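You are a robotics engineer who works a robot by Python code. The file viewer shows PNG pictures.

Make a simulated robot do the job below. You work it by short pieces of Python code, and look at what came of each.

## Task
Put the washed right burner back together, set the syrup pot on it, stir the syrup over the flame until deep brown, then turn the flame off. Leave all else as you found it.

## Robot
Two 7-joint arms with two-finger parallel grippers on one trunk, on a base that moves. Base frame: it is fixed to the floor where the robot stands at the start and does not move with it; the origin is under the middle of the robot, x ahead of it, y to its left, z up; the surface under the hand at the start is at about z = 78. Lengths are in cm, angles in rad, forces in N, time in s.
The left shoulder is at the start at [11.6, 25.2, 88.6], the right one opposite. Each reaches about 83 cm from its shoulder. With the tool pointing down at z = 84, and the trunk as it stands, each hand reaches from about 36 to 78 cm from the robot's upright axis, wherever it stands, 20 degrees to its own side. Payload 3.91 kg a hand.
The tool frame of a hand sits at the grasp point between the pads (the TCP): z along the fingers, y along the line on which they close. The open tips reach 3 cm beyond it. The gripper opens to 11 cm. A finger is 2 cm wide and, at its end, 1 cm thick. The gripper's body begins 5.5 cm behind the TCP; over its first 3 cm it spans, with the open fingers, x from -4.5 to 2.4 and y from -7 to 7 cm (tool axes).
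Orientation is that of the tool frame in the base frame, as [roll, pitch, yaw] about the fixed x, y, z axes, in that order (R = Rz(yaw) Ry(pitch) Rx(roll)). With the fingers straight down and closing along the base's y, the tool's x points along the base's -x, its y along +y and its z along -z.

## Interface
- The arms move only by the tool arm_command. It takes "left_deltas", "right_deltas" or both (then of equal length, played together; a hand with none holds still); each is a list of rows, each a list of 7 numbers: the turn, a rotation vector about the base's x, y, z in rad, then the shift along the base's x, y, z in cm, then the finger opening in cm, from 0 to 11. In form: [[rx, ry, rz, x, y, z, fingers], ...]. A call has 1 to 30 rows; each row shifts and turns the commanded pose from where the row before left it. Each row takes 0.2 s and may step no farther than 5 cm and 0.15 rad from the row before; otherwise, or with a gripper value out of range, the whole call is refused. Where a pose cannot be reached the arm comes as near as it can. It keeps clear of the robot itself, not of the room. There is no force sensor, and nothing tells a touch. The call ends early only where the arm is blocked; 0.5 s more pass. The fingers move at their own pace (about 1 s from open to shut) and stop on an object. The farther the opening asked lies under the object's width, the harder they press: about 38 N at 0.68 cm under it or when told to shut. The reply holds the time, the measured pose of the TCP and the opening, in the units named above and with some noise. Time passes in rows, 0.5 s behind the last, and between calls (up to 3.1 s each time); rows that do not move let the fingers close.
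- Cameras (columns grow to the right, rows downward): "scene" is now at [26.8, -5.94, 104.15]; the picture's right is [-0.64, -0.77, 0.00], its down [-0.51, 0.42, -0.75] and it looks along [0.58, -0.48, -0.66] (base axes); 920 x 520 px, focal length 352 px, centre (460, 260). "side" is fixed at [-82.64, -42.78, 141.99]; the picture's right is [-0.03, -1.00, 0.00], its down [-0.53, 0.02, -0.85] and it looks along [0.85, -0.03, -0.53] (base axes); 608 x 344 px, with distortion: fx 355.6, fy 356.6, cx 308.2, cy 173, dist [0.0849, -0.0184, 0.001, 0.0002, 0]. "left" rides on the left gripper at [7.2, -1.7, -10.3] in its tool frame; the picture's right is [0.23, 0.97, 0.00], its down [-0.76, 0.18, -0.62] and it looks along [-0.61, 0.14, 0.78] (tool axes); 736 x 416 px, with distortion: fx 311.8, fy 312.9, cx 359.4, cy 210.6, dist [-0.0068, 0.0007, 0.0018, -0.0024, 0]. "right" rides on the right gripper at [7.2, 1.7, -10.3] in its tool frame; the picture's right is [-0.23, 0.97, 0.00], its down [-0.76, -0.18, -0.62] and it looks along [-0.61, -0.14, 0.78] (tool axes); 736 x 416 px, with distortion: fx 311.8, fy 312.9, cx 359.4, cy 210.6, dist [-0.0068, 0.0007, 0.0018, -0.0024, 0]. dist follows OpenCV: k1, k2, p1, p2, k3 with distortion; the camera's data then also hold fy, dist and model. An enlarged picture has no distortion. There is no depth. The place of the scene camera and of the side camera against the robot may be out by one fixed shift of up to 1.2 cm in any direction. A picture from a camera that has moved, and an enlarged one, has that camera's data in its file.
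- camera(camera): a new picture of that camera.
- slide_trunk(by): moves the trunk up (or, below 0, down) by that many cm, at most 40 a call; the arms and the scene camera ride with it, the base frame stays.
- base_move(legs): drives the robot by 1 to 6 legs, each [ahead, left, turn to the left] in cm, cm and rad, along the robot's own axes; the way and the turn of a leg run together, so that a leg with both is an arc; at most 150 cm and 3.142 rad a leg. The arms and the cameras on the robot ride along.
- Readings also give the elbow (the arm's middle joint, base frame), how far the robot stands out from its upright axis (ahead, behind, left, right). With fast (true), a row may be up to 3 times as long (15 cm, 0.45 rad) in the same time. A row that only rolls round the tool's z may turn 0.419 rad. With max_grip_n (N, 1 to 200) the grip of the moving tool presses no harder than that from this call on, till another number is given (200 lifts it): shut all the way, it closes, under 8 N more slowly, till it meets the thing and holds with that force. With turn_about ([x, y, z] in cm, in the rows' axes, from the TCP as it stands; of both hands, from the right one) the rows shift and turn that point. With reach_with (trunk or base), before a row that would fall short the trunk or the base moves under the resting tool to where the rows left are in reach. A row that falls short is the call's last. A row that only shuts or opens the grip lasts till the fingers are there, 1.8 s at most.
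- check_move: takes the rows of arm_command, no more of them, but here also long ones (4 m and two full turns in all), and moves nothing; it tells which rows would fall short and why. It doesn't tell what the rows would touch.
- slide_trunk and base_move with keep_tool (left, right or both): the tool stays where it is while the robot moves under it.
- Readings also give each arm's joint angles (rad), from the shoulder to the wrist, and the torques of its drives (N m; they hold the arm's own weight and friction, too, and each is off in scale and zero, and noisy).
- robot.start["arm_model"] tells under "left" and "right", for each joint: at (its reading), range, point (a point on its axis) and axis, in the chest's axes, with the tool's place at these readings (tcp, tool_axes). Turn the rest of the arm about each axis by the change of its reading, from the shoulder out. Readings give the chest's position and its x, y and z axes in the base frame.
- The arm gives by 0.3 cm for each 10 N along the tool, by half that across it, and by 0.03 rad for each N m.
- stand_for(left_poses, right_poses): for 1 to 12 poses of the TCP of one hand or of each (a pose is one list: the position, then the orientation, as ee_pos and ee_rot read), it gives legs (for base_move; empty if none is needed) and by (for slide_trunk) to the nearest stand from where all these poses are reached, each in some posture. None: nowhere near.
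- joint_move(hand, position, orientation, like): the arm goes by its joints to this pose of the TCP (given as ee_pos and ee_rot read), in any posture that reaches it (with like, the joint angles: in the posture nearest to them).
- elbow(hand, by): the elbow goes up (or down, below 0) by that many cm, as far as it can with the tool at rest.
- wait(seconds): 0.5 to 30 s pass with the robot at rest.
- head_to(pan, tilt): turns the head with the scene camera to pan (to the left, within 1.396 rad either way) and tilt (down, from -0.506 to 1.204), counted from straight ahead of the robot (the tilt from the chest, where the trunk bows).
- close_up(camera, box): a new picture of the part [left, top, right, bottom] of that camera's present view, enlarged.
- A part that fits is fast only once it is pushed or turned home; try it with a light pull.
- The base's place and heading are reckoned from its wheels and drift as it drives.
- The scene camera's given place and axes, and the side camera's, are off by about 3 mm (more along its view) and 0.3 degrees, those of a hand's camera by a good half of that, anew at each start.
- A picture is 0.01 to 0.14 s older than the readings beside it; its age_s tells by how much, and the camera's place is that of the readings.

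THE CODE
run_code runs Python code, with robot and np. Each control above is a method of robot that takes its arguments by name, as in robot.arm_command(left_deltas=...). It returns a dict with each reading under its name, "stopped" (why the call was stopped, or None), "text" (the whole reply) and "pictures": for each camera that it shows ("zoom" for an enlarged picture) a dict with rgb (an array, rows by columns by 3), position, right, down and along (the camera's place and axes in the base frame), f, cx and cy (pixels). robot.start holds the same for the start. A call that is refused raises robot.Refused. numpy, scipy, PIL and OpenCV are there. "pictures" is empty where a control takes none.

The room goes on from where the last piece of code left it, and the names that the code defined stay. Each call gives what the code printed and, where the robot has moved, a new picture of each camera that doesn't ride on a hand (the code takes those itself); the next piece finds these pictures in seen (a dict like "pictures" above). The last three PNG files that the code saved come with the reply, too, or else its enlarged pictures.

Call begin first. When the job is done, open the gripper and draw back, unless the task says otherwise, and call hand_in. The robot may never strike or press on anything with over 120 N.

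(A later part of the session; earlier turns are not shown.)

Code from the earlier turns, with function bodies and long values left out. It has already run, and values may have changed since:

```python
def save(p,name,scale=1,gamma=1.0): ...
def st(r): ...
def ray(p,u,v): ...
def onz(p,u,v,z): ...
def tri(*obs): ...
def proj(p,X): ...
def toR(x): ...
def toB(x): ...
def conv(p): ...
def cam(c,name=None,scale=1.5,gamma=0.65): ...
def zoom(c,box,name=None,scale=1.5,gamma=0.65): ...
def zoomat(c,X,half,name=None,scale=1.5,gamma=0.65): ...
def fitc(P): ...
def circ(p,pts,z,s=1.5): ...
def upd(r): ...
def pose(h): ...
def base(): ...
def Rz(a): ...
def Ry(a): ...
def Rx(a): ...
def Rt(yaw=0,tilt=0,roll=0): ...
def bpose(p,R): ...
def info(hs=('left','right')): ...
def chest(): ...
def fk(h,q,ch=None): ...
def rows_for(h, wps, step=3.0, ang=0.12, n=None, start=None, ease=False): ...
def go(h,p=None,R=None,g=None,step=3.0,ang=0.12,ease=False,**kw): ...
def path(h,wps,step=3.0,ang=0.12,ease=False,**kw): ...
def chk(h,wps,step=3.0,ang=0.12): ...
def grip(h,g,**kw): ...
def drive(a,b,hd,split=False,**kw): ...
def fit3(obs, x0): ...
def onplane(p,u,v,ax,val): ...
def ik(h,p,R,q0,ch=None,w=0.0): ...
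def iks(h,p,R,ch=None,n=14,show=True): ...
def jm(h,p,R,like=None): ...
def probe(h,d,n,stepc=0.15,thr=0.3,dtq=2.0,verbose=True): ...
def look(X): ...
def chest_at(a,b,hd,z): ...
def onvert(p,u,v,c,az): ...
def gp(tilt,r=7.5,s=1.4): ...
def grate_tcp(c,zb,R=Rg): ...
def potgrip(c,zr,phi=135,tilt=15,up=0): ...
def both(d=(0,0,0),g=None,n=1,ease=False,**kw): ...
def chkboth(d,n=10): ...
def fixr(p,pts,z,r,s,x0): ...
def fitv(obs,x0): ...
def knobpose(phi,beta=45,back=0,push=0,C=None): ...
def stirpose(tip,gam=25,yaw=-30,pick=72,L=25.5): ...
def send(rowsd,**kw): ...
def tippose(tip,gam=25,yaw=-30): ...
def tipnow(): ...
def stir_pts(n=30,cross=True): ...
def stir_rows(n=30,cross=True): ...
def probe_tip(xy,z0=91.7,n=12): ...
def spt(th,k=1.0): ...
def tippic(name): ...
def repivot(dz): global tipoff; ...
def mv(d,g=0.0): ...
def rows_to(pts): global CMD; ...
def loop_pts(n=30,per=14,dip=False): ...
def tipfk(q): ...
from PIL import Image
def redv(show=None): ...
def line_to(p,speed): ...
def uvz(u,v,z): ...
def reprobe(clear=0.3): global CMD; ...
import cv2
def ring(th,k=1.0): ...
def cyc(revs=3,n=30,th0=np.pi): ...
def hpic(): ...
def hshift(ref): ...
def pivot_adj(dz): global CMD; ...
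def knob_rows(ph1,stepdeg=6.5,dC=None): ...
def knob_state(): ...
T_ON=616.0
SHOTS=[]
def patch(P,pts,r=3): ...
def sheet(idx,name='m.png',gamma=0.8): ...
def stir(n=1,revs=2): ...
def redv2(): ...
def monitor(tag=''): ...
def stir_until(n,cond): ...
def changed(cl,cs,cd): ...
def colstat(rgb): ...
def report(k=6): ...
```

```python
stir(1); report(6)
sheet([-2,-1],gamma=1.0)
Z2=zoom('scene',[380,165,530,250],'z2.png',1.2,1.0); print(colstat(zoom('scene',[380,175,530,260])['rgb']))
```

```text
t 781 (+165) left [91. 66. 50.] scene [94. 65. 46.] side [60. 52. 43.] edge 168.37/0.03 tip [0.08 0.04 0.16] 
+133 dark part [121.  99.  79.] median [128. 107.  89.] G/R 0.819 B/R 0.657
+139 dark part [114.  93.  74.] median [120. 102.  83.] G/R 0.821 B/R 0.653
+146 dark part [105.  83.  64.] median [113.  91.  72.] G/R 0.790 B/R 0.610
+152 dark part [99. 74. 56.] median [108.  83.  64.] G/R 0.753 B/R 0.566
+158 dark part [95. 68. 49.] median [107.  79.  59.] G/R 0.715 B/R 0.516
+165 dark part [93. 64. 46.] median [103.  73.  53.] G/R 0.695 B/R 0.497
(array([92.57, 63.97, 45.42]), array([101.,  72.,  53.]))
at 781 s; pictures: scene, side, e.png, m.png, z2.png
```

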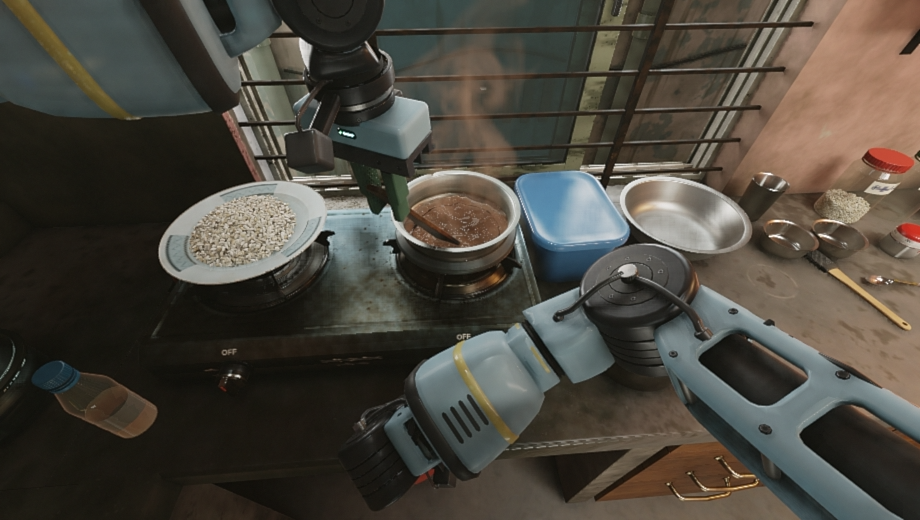

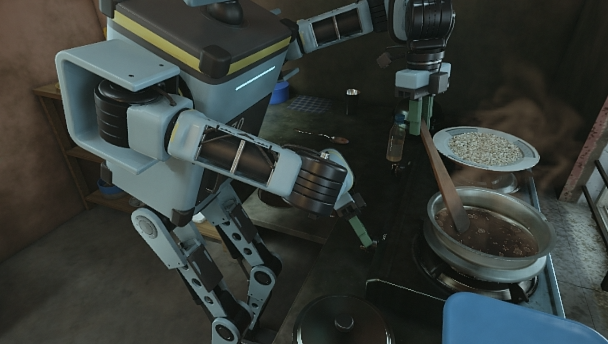

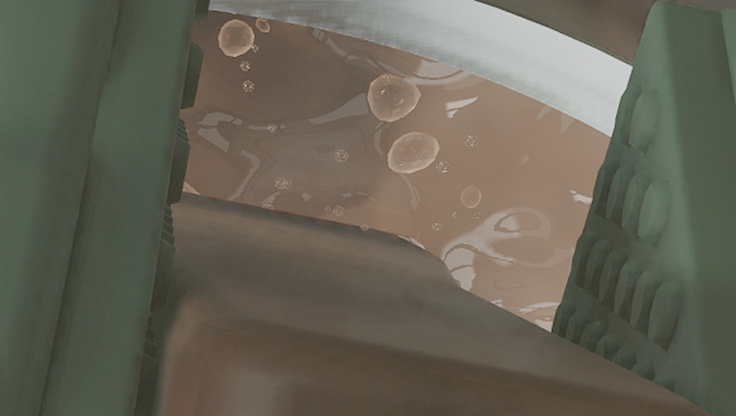

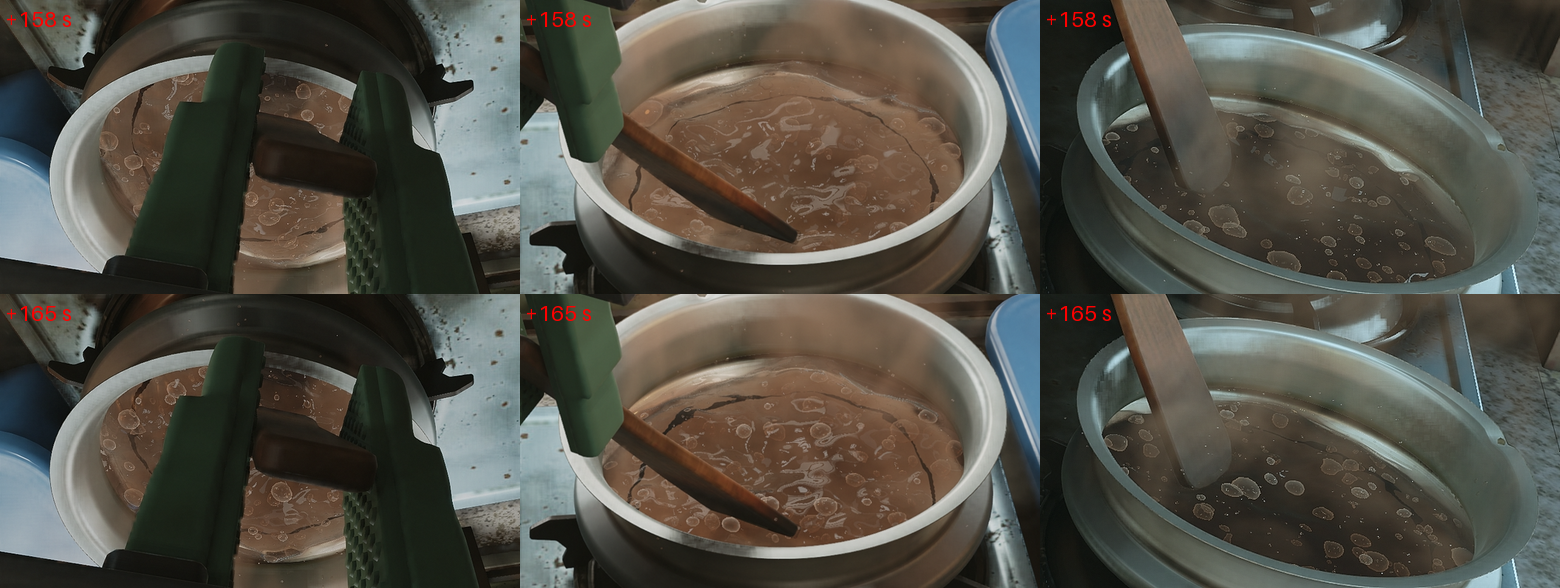

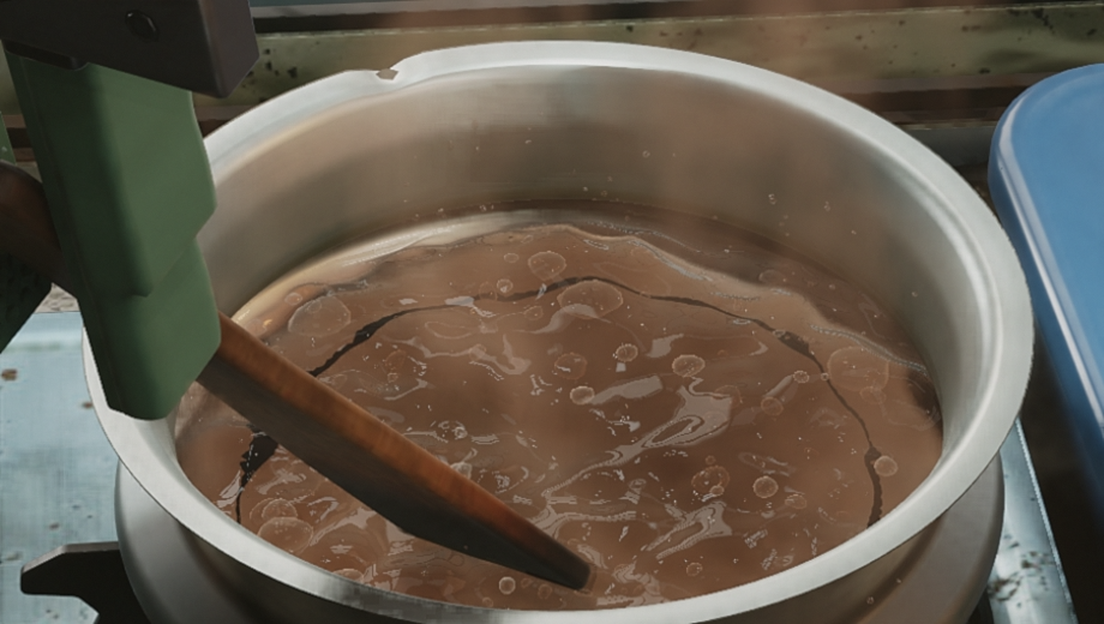

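```python
stir(1); report(6)
sheet([-2,-1],gamma=1.0)
Z2=zoom('scene',[380,165,530,250],'z2.png',1.2,1.0); print(colstat(zoom('scene',[380,175,530,260])['rgb']))
```

```text
t 788 (+172) left [122.  97.  71.] scene [124. 100.  74.] side [48. 42. 29.] edge 168.26/0.04 tip [0.07 0.07 0.14] 
+139 dark part [114.  93.  74.] median [120. 102.  83.] G/R 0.821 B/R 0.653
+146 dark part [105.  83.  64.] median [113.  91.  72.] G/R 0.790 B/R 0.610
+152 dark part [99. 74. 56.] median [108.  83.  64.] G/R 0.753 B/R 0.566
+158 dark part [95. 68. 49.] median [107.  79.  59.] G/R 0.715 B/R 0.516
+165 dark part [93. 64. 46.] median [103.  73.  53.] G/R 0.695 B/R 0.497
+172 dark part [110.  80.  53.] median [122.  94.  65.] G/R 0.732 B/R 0.480
(array([83.27, 54.73, 38.21]), array([90., 60., 43.]))
at 788 s; pictures: scene, side, e.png, m.png, z2.png
```

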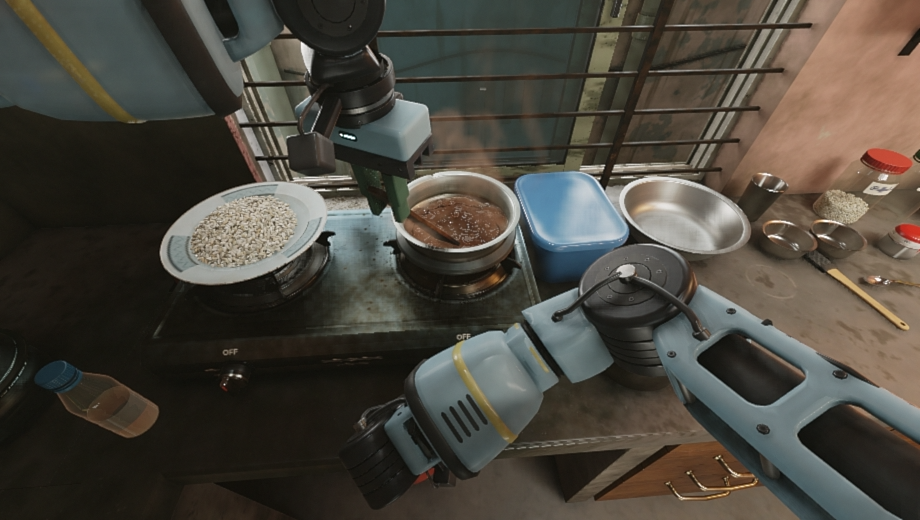

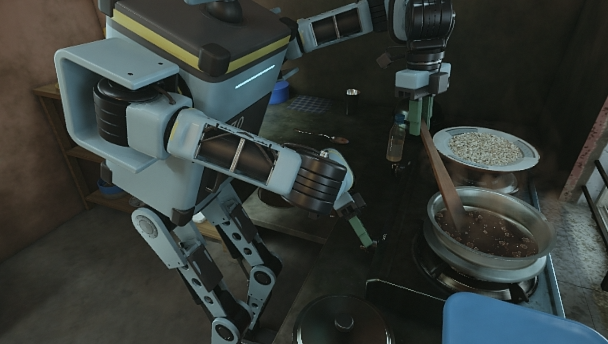

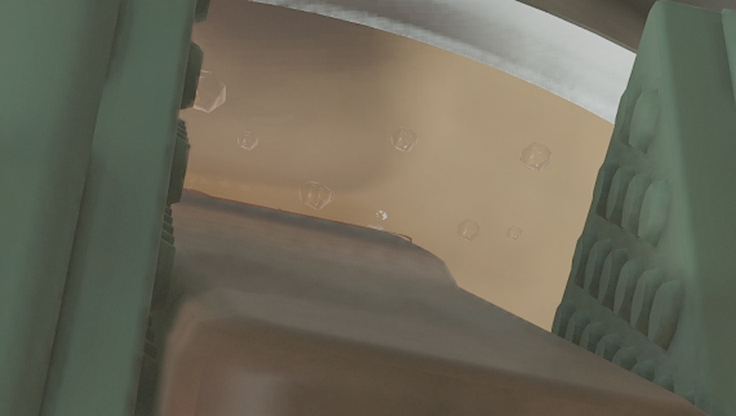

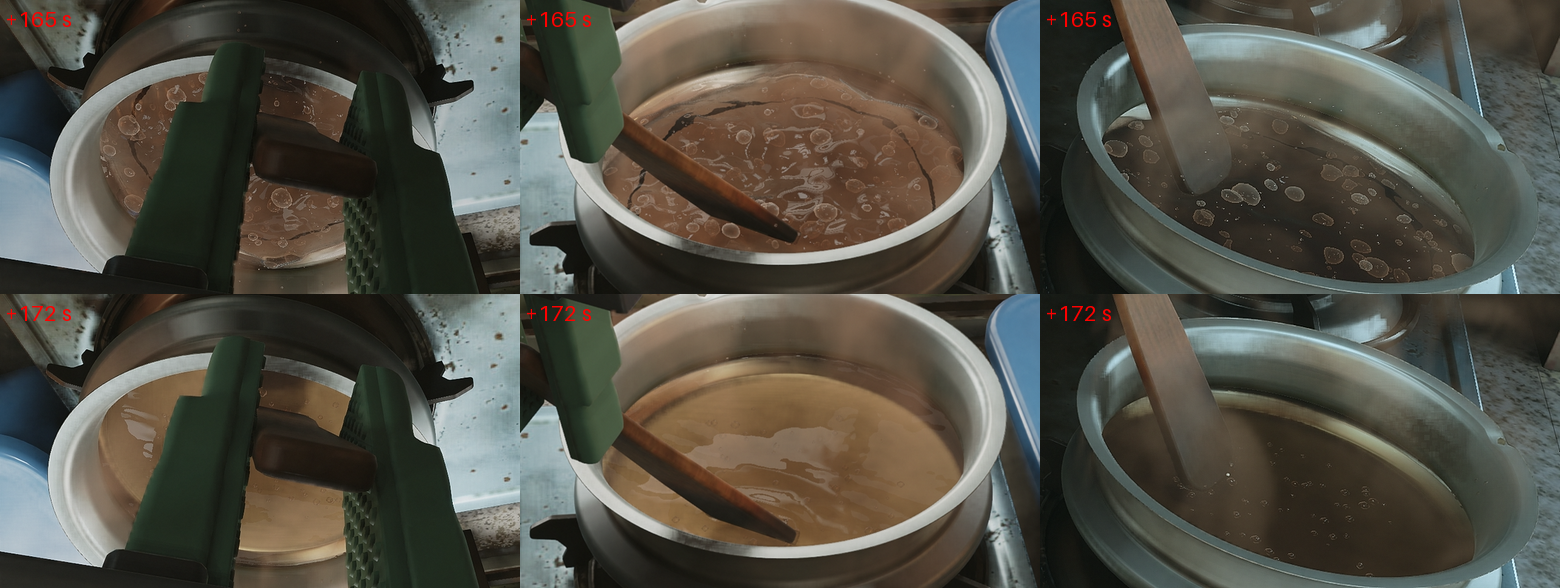

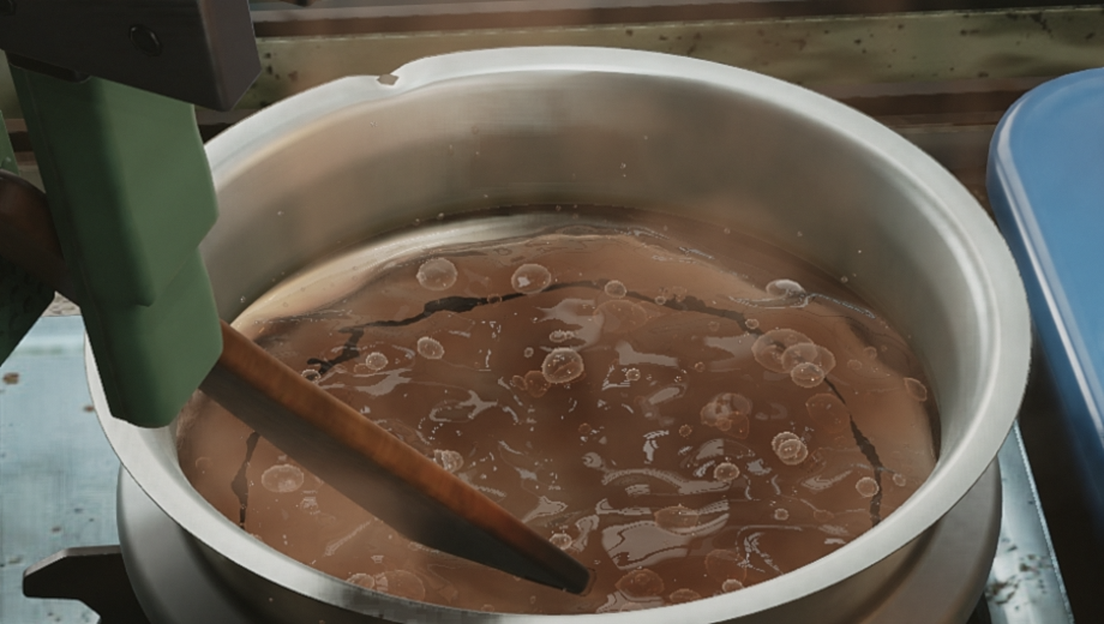

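```python
def extra(n=2):
    for i in range(n):
        z=zoom('scene',[380,175,530,260]); lo,md=colstat(z['rgb']); print('   extra',lo.round(),md.round(),'G/R %.3f B/R %.3f'%(lo[1]/lo[0],lo[2]/lo[0]))
    return z
stir(1); z=extra(2); save(z,'z2.png',1.2,1.0); report(30)
Image.fromarray(np.vstack([np.hstack([SHOTS[3-1][2],SHOTS[15][2]]),np.hstack([SHOTS[-2][2],SHOTS[-1][2]])])).save('m.png')
```

```text
t 794 (+178) left [84. 55. 38.] scene [82. 54. 40.] side [66. 56. 44.] edge 169.67/0.02 tip [0.05 0.03 0.18] 
   extra [94. 64. 46.] [108.  75.  56.] G/R 0.681 B/R 0.490
   extra [94. 64. 46.] [108.  75.  56.] G/R 0.680 B/R 0.490
+7 dark part [112. 103.  87.] median [123. 114. 100.] G/R 0.919 B/R 0.782
+13 dark part [113.  85.  53.] median [122.  97.  63.] G/R 0.755 B/R 0.471
+20 dark part [106.  78.  50.] median [118.  92.  63.] G/R 0.739 B/R 0.471
+27 dark part [107.  96.  80.] median [117. 108.  93.] G/R 0.899 B/R 0.754
+33 dark part [106.  78.  50.] median [119.  93.  63.] G/R 0.739 B/R 0.466
+40 dark part [105.  77.  49.] median [116.  90.  61.] G/R 0.734 B/R 0.461
+47 dark part [110.  81.  52.] median [120.  94.  65.] G/R 0.739 B/R 0.472
+54 dark part [111.  99.  83.] median [121. 111.  95.] G/R 0.894 B/R 0.745
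+60 dark part [108.  81.  53.] median [120.  94.  65.] G/R 0.746 B/R 0.487
+67 dark part [112.  99.  82.] median [120. 109.  94.] G/R 0.887 B/R 0.735
+73 dark part [114.  86.  59.] median [124.  99.  70.] G/R 0.759 B/R 0.515
+80 dark part [112.  84.  56.] median [124.  99.  71.] G/R 0.752 B/R 0.501
+86 dark part [115.  85.  56.] median [126.  99.  70.] G/R 0.744 B/R 0.489
+93 dark part [116.  87.  58.] median [124.  97.  67.] G/R 0.752 B/R 0.505
+100 dark part [118.  99.  80.] median [129. 110.  92.] G/R 0.834 B/R 0.674
+106 dark part [118.  89.  60.] median [127. 101.  72.] G/R 0.751 B/R 0.511
+113 dark part [119.  99.  81.] median [128. 110.  92.] G/R 0.838 B/R 0.681
+120 dark part [118.  99.  80.] median [125. 109.  91.] G/R 0.839 B/R 0.680
+126 dark part [124. 102.  83.] median [130. 110.  91.] G/R 0.824 B/R 0.665
+133 dark part [121.  99.  79.] median [128. 107.  89.] G/R 0.819 B/R 0.657
+139 dark part [114.  93.  74.] median [120. 102.  83.] G/R 0.821 B/R 0.653
+146 dark part [105.  83.  64.] median [113.  91.  72.] G/R 0.790 B/R 0.610
+152 dark part [99. 74. 56.] median [108.  83.  64.] G/R 0.753 B/R 0.566
+158 dark part [95. 68. 49.] median [107.  79.  59.] G/R 0.715 B/R 0.516
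+165 dark part [93. 64. 46.] median [103.  73.  53.] G/R 0.695 B/R 0.497
+172 dark part [110.  80.  53.] median [122.  94.  65.] G/R 0.732 B/R 0.480
+178 dark part [80. 51. 35.] median [89. 58. 41.] G/R 0.633 B/R 0.437
at 794 s; pictures: scene, side, e.png, z2.png, m.png
```

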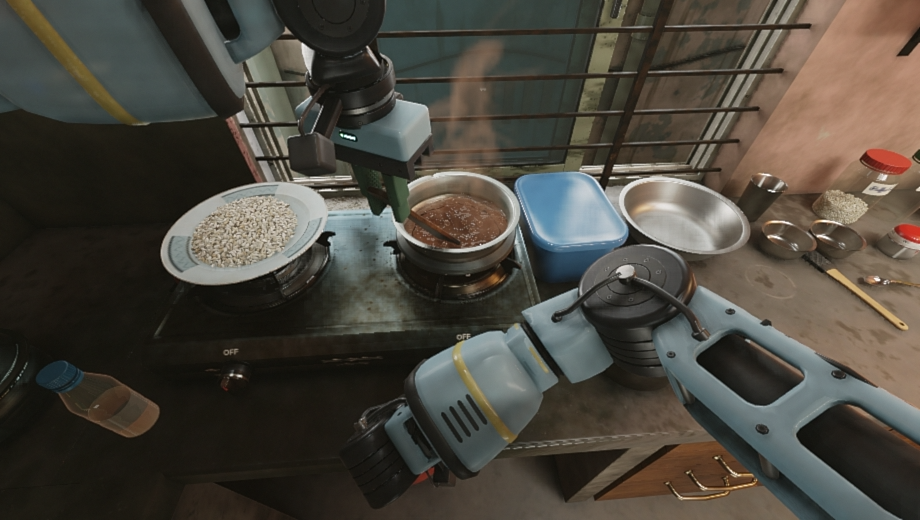

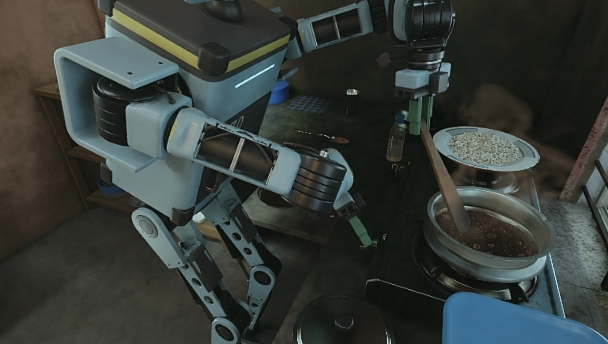

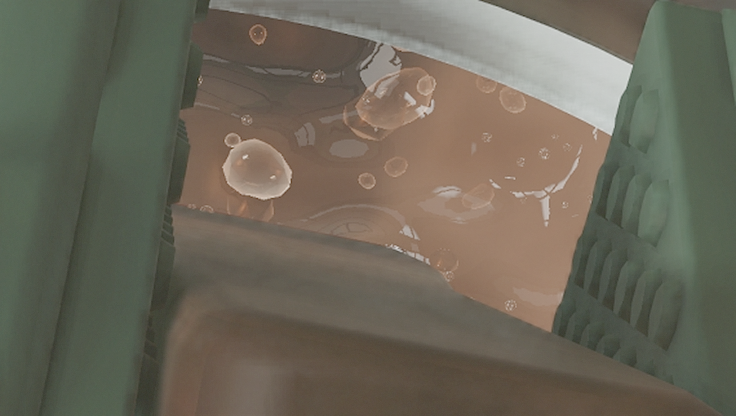

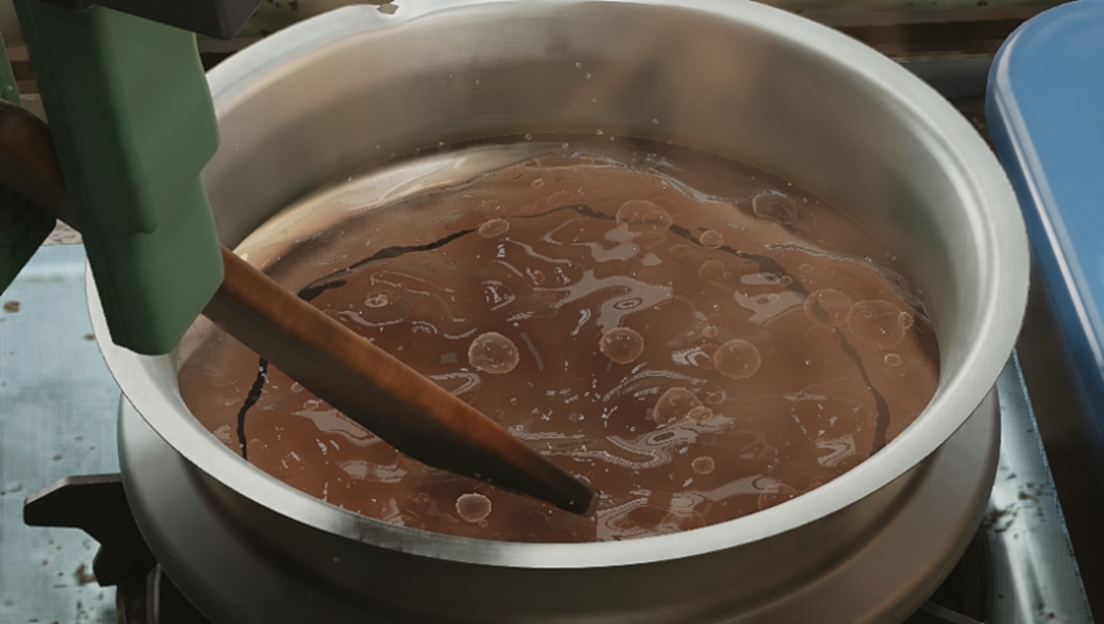

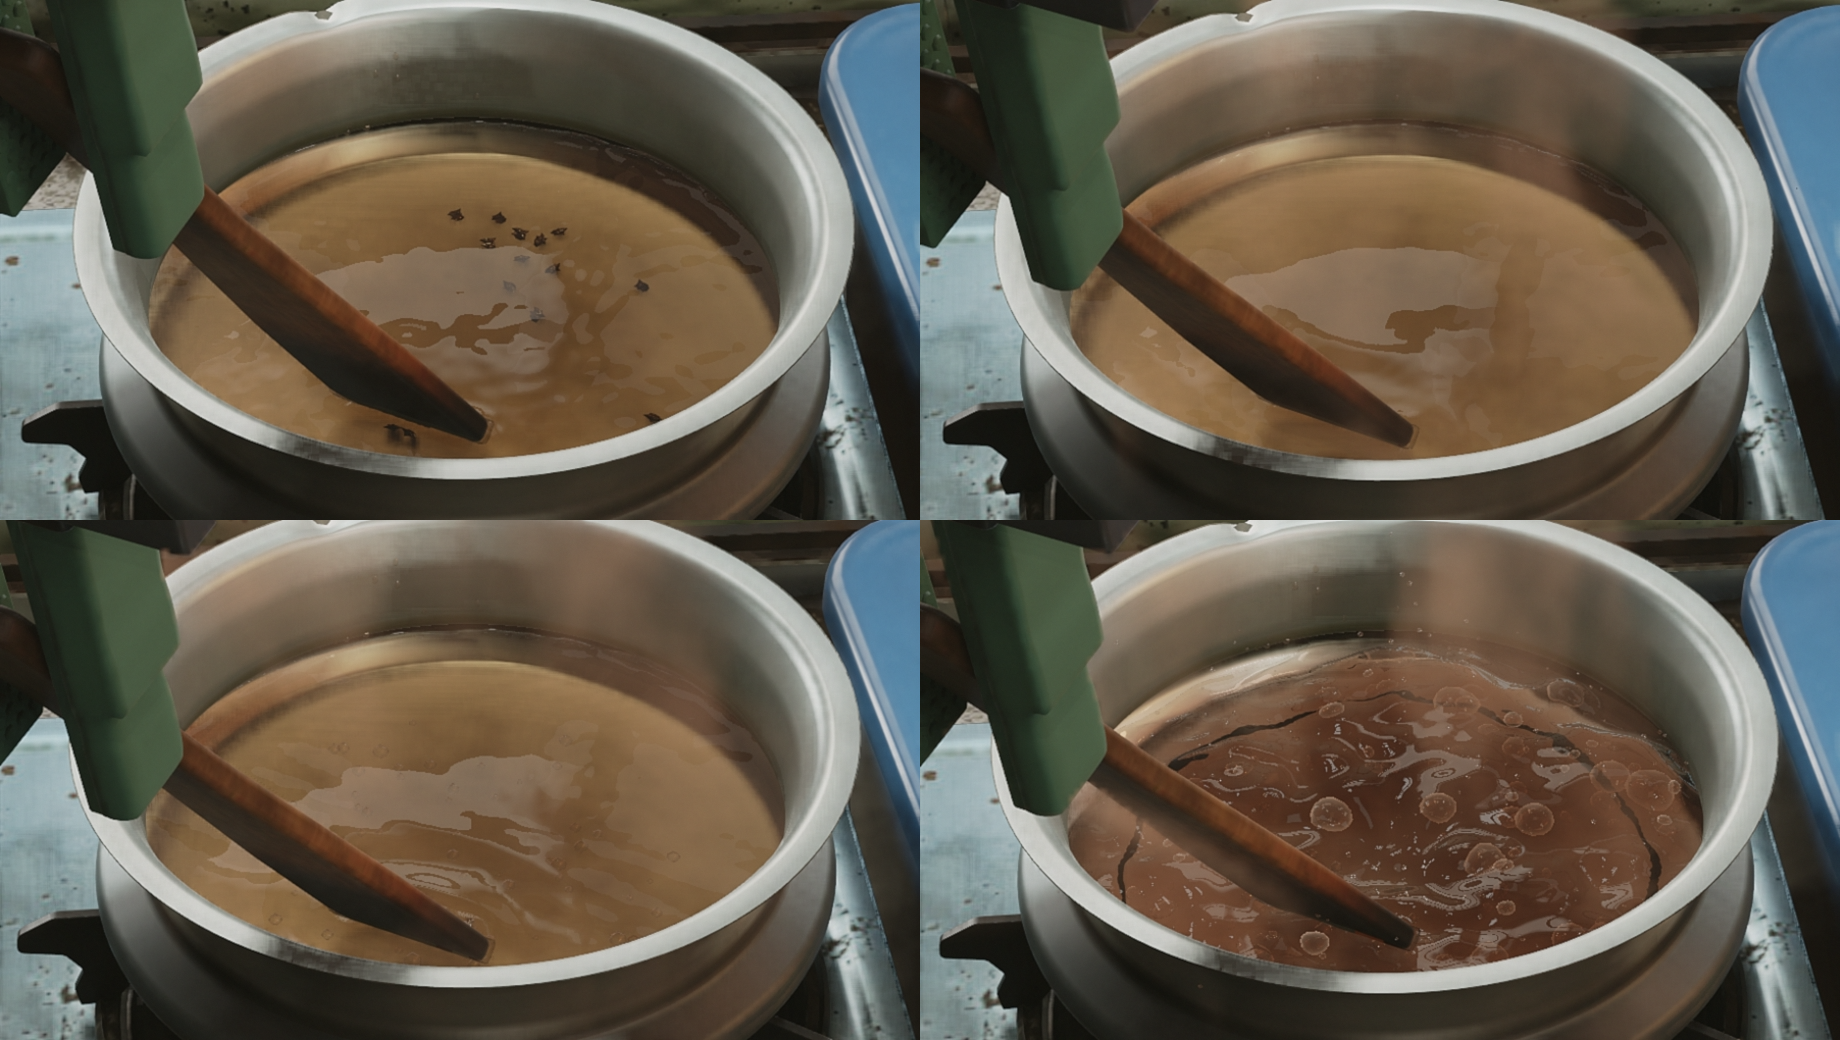

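```python
def colstat(rgb):
    H,W=rgb.shape[:2]; a=rgb[int(.46*H):int(.76*H),int(.50*W):int(.74*W)].reshape(-1,3).astype(float)
    l=a[:,1]+a[:,2]; o=np.argsort(l); n=len(o)
    return a[o[int(.03*n):int(.15*n)]].mean(0), np.median(a,0)
def report(k=6):
    for t,L_,S_,D_ in SHOTS[-k:]:
        lo,md=colstat(S_); lin=(lo/255)**2.2
        print('+%.0f'%(t-T_ON),'dark',lo.round(),'median',md.round(),'G/R %.3f B/R %.3f'%(lo[1]/lo[0],lo[2]/lo[0]),'-ln',np.round(-np.log(lin),2))
stir(1); z=extra(1); save(z,'z2.png',1.2,1.0); report(10)
sheet([-2,-1],gamma=1.0)
```

```text
t 801 (+185) left [95. 65. 47.] scene [100.  68.  48.] side [44. 38. 30.] edge 170.33/0.02 tip [ 0.16 -0.04  0.07] 
   extra [86. 55. 38.] [103.  71.  51.] G/R 0.639 B/R 0.445
+126 dark [119.  96.  76.] median [128. 108.  89.] G/R 0.813 B/R 0.643 -ln [1.69 2.14 2.66]
+133 dark [116.  93.  73.] median [127. 106.  87.] G/R 0.803 B/R 0.631 -ln [1.74 2.22 2.75]
+139 dark [109.  88.  69.] median [119. 101.  82.] G/R 0.812 B/R 0.635 -ln [1.88 2.34 2.88]
+146 dark [101.  79.  59.] median [112.  90.  70.] G/R 0.775 B/R 0.586 -ln [2.03 2.59 3.2 ]
+152 dark [93. 68. 49.] median [107.  82.  62.] G/R 0.730 B/R 0.529 -ln [2.22 2.92 3.63]
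+158 dark [89. 62. 43.] median [104.  76.  56.] G/R 0.695 B/R 0.488 -ln [2.33 3.13 3.91]
+165 dark [87. 59. 42.] median [102.  72.  53.] G/R 0.680 B/R 0.479 -ln [2.37 3.22 3.99]
+172 dark [104.  75.  47.] median [119.  91.  62.] G/R 0.715 B/R 0.449 -ln [1.96 2.7  3.73]
+178 dark [73. 44. 30.] median [87. 57. 40.] G/R 0.610 B/R 0.411 -ln [2.77 3.85 4.72]
+185 dark [86. 55. 38.] median [103.  71.  51.] G/R 0.639 B/R 0.445 -ln [2.38 3.37 4.17]
at 801 s; pictures: scene, side, e.png, z2.png, m.png
```

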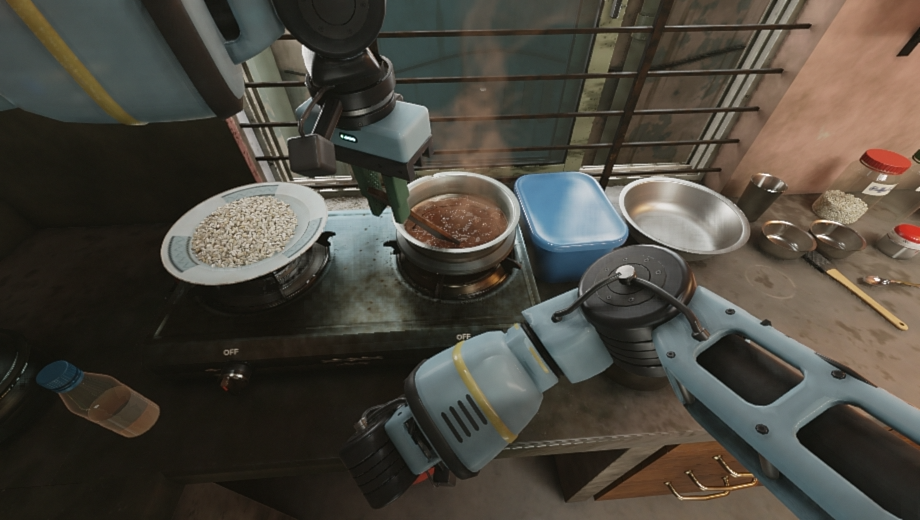

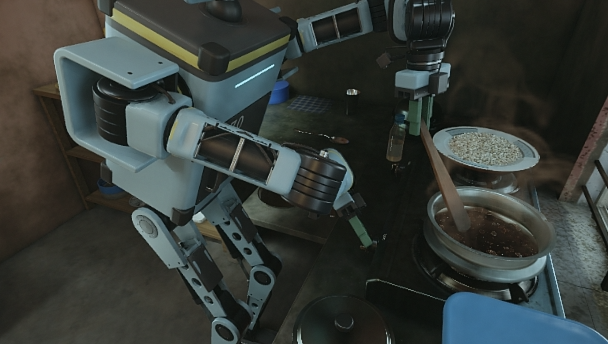

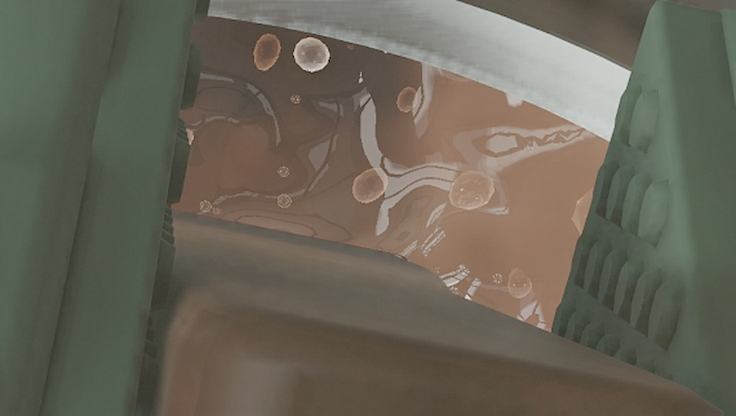

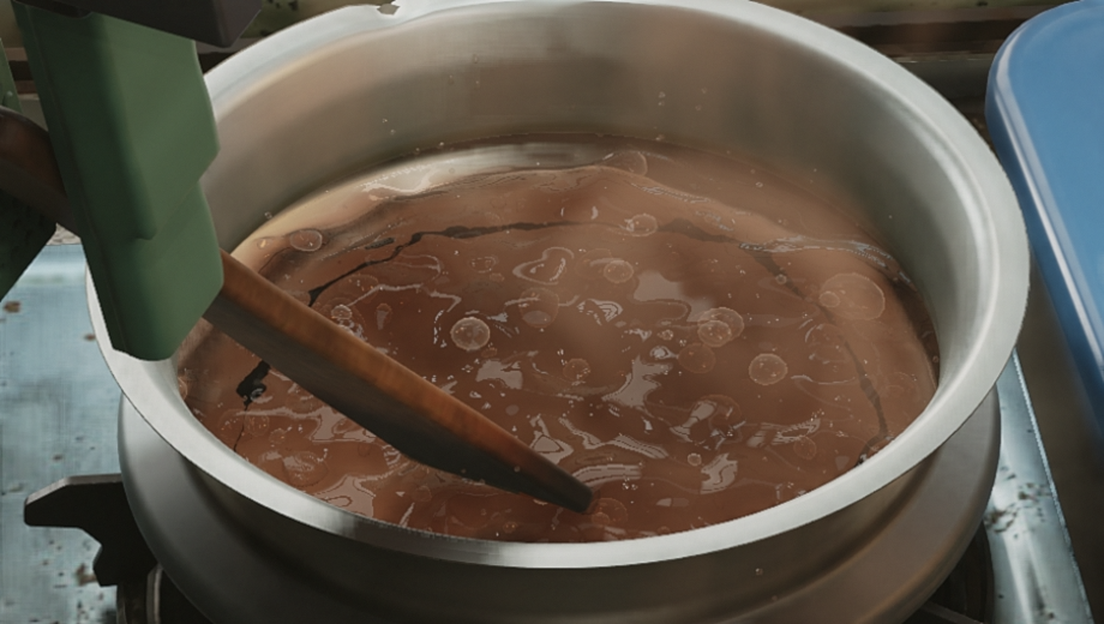

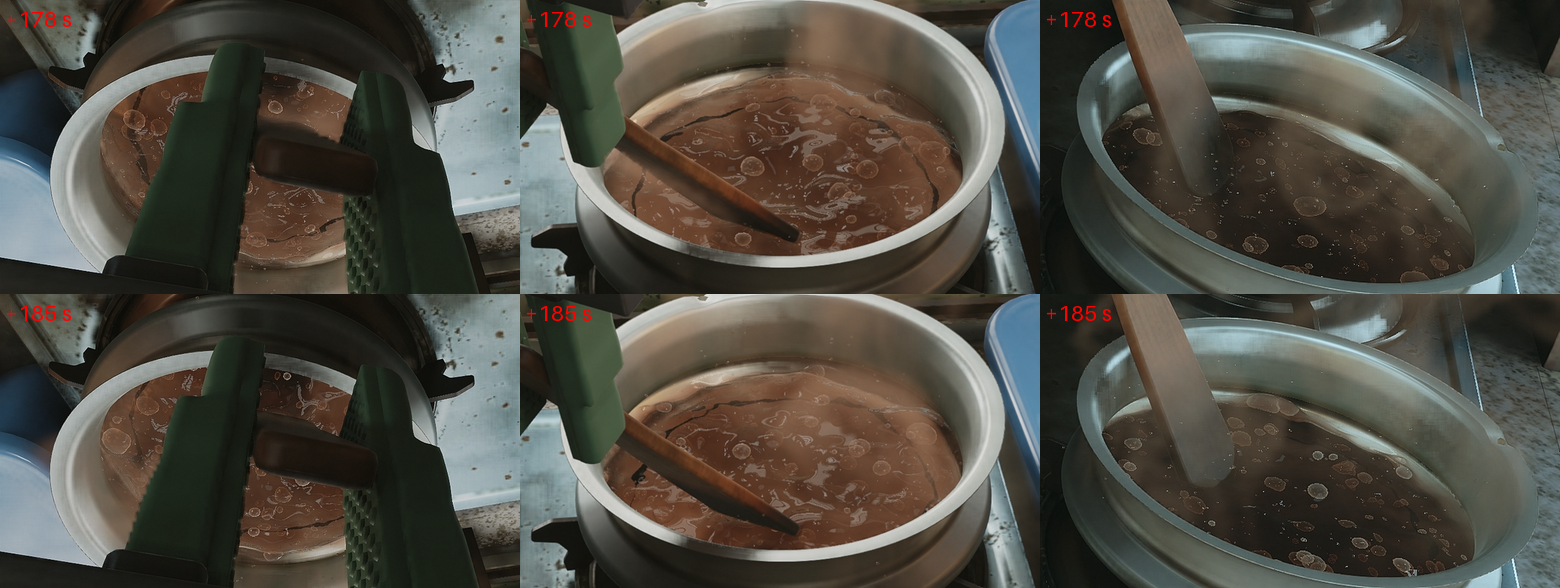

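```python
def colstat2(rgb):
    H,W=rgb.shape[:2]; a=cv2.GaussianBlur(rgb,(0,0),2).astype(float)
    m=np.zeros((H,W),np.uint8); cv2.fillPoly(m,[np.array([[.40,.42],[.70,.42],[.76,.6],[.72,.76],[.58,.83],[.56,.74],[.40,.56]]).__mul__([W,H]).astype(np.int32)],1)
    a=a[m>0]; r=(a[:,1]+a[:,2])/a[:,0]; o=np.argsort(r); n=len(o)
    return a[o[int(.01*n):int(.08*n)]].mean(0)
def report(k=6):
    for t,L_,S_,D_ in SHOTS[-k:]:
        lo,md=colstat(S_); c=colstat2(S_); H,W=D_.shape[:2]
        d=cv2.GaussianBlur(D_,(0,0),2)[int(.5*H):int(.85*H),int(.42*W):int(.72*W)].reshape(-1,3).astype(float); d=d[np.argsort(d.sum(1))[:len(d)//10]].mean(0)
        print('+%.0f'%(t-T_ON),'dark',lo.round(),'purest',c.round(),'G/R %.3f B/R %.3f'%(c[1]/c[0],c[2]/c[0]),'side',d.round())
pivot_adj(0.11)
stir(1); z=extra(1); print(colstat2(z['rgb'])); save(z,'z2.png',1.2,1.0); report(11)
sheet([-2,-1],gamma=1.0)
```

```text
pivot 0.4149385607740093 [-12.55  -0.06  22.19]
t 807 (+191) left [97. 69. 51.] scene [116.  86.  70.] side [35. 31. 26.] edge 150.87/0.02 tip [ 0.19 -0.05  0.03] 
   extra [79. 49. 34.] [97. 66. 48.] G/R 0.614 B/R 0.426
[79.49 47.28 32.4 ]
+126 dark [119.  96.  76.] purest [120.  97.  76.] G/R 0.806 B/R 0.634 side [69. 67. 58.]
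+133 dark [116.  93.  73.] purest [115.  92.  72.] G/R 0.800 B/R 0.627 side [59. 58. 51.]
+139 dark [109.  88.  69.] purest [111.  89.  70.] G/R 0.808 B/R 0.631 side [67. 61. 50.]
+146 dark [101.  79.  59.] purest [102.  78.  58.] G/R 0.763 B/R 0.570 side [63. 59. 50.]
+152 dark [93. 68. 49.] purest [95. 69. 49.] G/R 0.724 B/R 0.519 side [58. 53. 45.]
+158 dark [89. 62. 43.] purest [92. 63. 44.] G/R 0.691 B/R 0.483 side [52. 47. 40.]
+165 dark [87. 59. 42.] purest [91. 62. 43.] G/R 0.676 B/R 0.475 side [39. 37. 31.]
+172 dark [104.  75.  47.] purest [105.  75.  46.] G/R 0.712 B/R 0.444 side [43. 37. 27.]
+178 dark [73. 44. 30.] purest [73. 44. 29.] G/R 0.598 B/R 0.400 side [34. 29. 24.]
+185 dark [86. 55. 38.] purest [87. 55. 38.] G/R 0.626 B/R 0.431 side [29. 28. 23.]
+191 dark [79. 49. 34.] purest [79. 47. 32.] G/R 0.595 B/R 0.407 side [30. 27. 22.]
at 807 s; pictures: scene, side, e.png, z2.png, m.png
```

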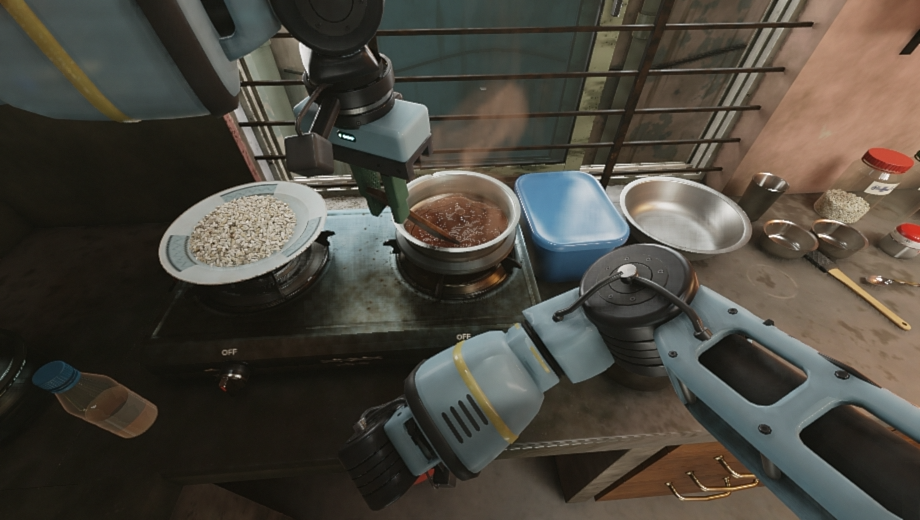

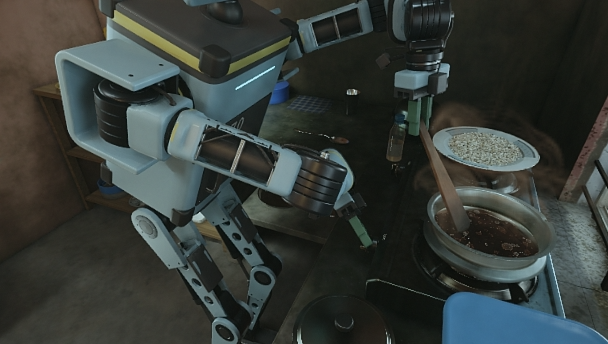

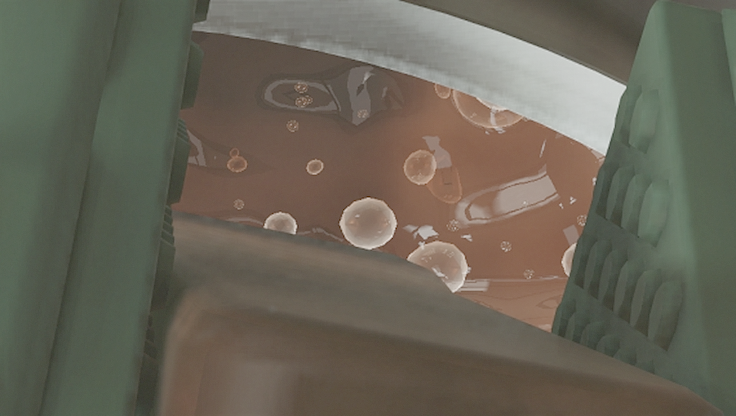

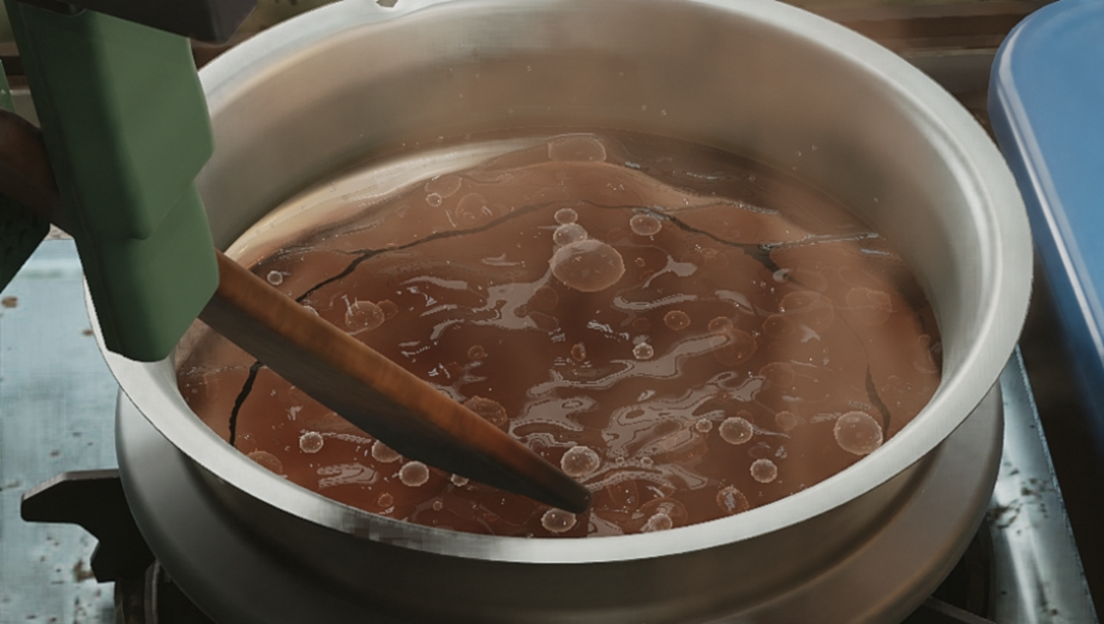

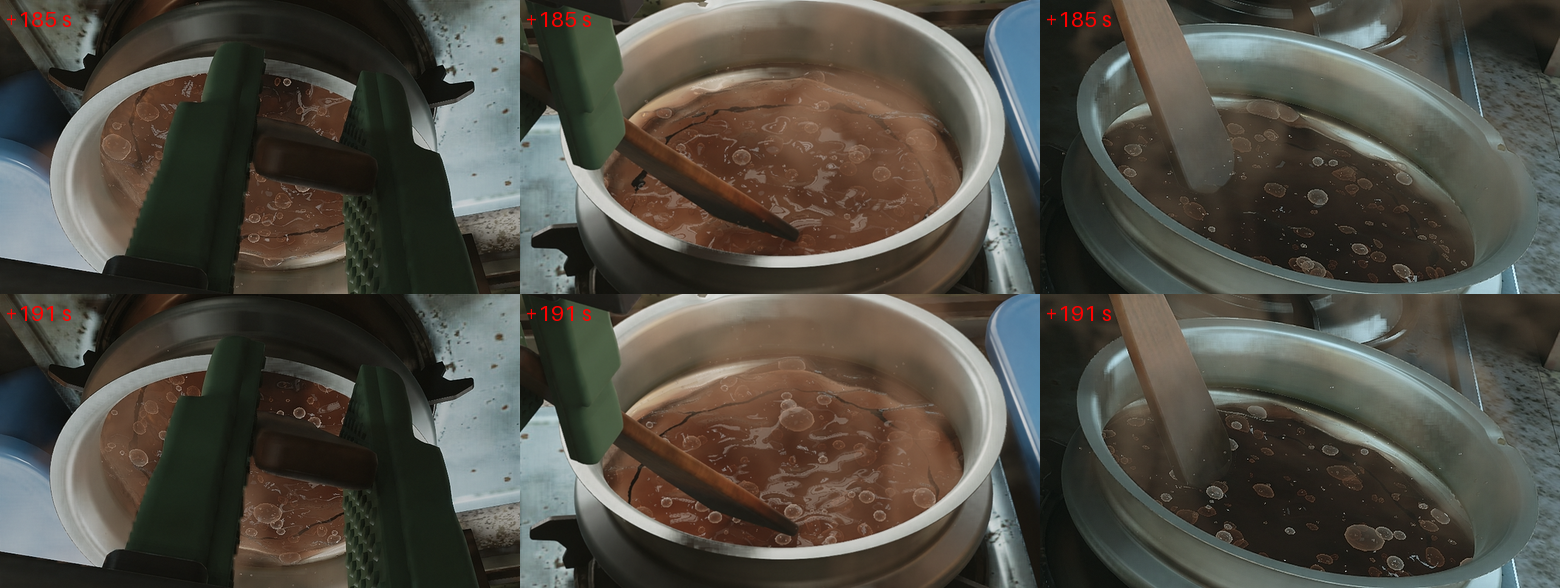

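```python
def pure(rgb,poly,q=(.02,.15)):
    H,W=rgb.shape[:2]; a=cv2.GaussianBlur(rgb,(0,0),1.5).astype(float)
    m=np.zeros((H,W),np.uint8); cv2.fillPoly(m,[(np.array(poly)*[W,H]).astype(np.int32)],1)
    a=a[m>0]; r=(a[:,1]+a[:,2])/a[:,0]; o=np.argsort(r); n=len(o)
    return a[o[int(q[0]*n):int(q[1]*n)]].mean(0)
PL=[[.22,.60],[.27,.60],[.36,.74],[.45,.81],[.43,.83],[.33,.79],[.24,.70]]
PLc=[[.52,.27],[.62,.29],[.66,.33],[.65,.40],[.52,.37]]
def report(k=6):
    for t,L_,S_,D_ in SHOTS[-k:]:
        c=colstat2(S_); n=pure(S_,PL); l=pure(L_,PLc); H,W=D_.shape[:2]
        d=cv2.GaussianBlur(D_,(0,0),2)[int(.5*H):int(.85*H),int(.42*W):int(.72*W)].reshape(-1,3).astype(float); d=d[np.argsort(d.sum(1))[:len(d)//10]].mean(0)
        f=lambda c:'%s %.3f %.3f'%(c.round().astype(int),c[1]/c[0],c[2]/c[0])
        print('+%.0f'%(t-T_ON),'mid',f(c),'| near',f(n),'| hand',f(l),'| side',d.round())
stir(1); z=extra(1); print(colstat2(z['rgb']),pure(z['rgb'],PL)); save(z,'z2.png',1.2,1.0); report(11)
sheet([-2,-1],gamma=1.0)
```

```text
t 814 (+198) left [84. 52. 36.] scene [87. 55. 40.] side [37. 32. 25.] edge 171.96/0.03 tip [ 0.14 -0.02  0.17] 
   extra [65. 39. 27.] [92. 63. 46.] G/R 0.598 B/R 0.419
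[68.86 38.83 26.71] [85.86 46.9  30.8 ]
+133 mid [115  92  72] 0.800 0.627 | near [102  83  66] 0.821 0.645 | hand [82 66 52] 0.801 0.637 | side [59. 58. 51.]
+139 mid [111  89  70] 0.808 0.631 | near [105  87  69] 0.832 0.661 | hand [72 58 47] 0.812 0.656 | side [67. 61. 50.]
+146 mid [102  78  58] 0.763 0.570 | near [111  88  68] 0.793 0.614 | hand [77 60 47] 0.783 0.609 | side [63. 59. 50.]
+152 mid [95 69 49] 0.724 0.519 | near [101  77  57] 0.757 0.565 | hand [76 57 43] 0.751 0.563 | side [58. 53. 45.]
+158 mid [92 63 44] 0.691 0.483 | near [117  84  61] 0.722 0.520 | hand [101  75  56] 0.744 0.556 | side [52. 47. 40.]
+165 mid [91 62 43] 0.676 0.475 | near [97 65 45] 0.668 0.460 | hand [63 44 31] 0.697 0.499 | side [39. 37. 31.]
+172 mid [105  75  46] 0.712 0.444 | near [103  75  46] 0.728 0.444 | hand [77 57 38] 0.740 0.487 | side [43. 37. 27.]
+178 mid [73 44 29] 0.598 0.400 | near [96 62 42] 0.643 0.440 | hand [90 61 43] 0.677 0.481 | side [34. 29. 24.]
+185 mid [87 55 38] 0.626 0.431 | near [82 47 31] 0.577 0.380 | hand [70 45 31] 0.634 0.440 | side [29. 28. 23.]
+191 mid [79 47 32] 0.595 0.407 | near [86 44 28] 0.517 0.329 | hand [63 35 23] 0.552 0.364 | side [30. 27. 22.]
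+198 mid [69 39 27] 0.564 0.388 | near [86 47 31] 0.546 0.359 | hand [75 44 30] 0.587 0.402 | side [29. 26. 21.]
at 814 s; pictures: scene, side, e.png, z2.png, m.png
```

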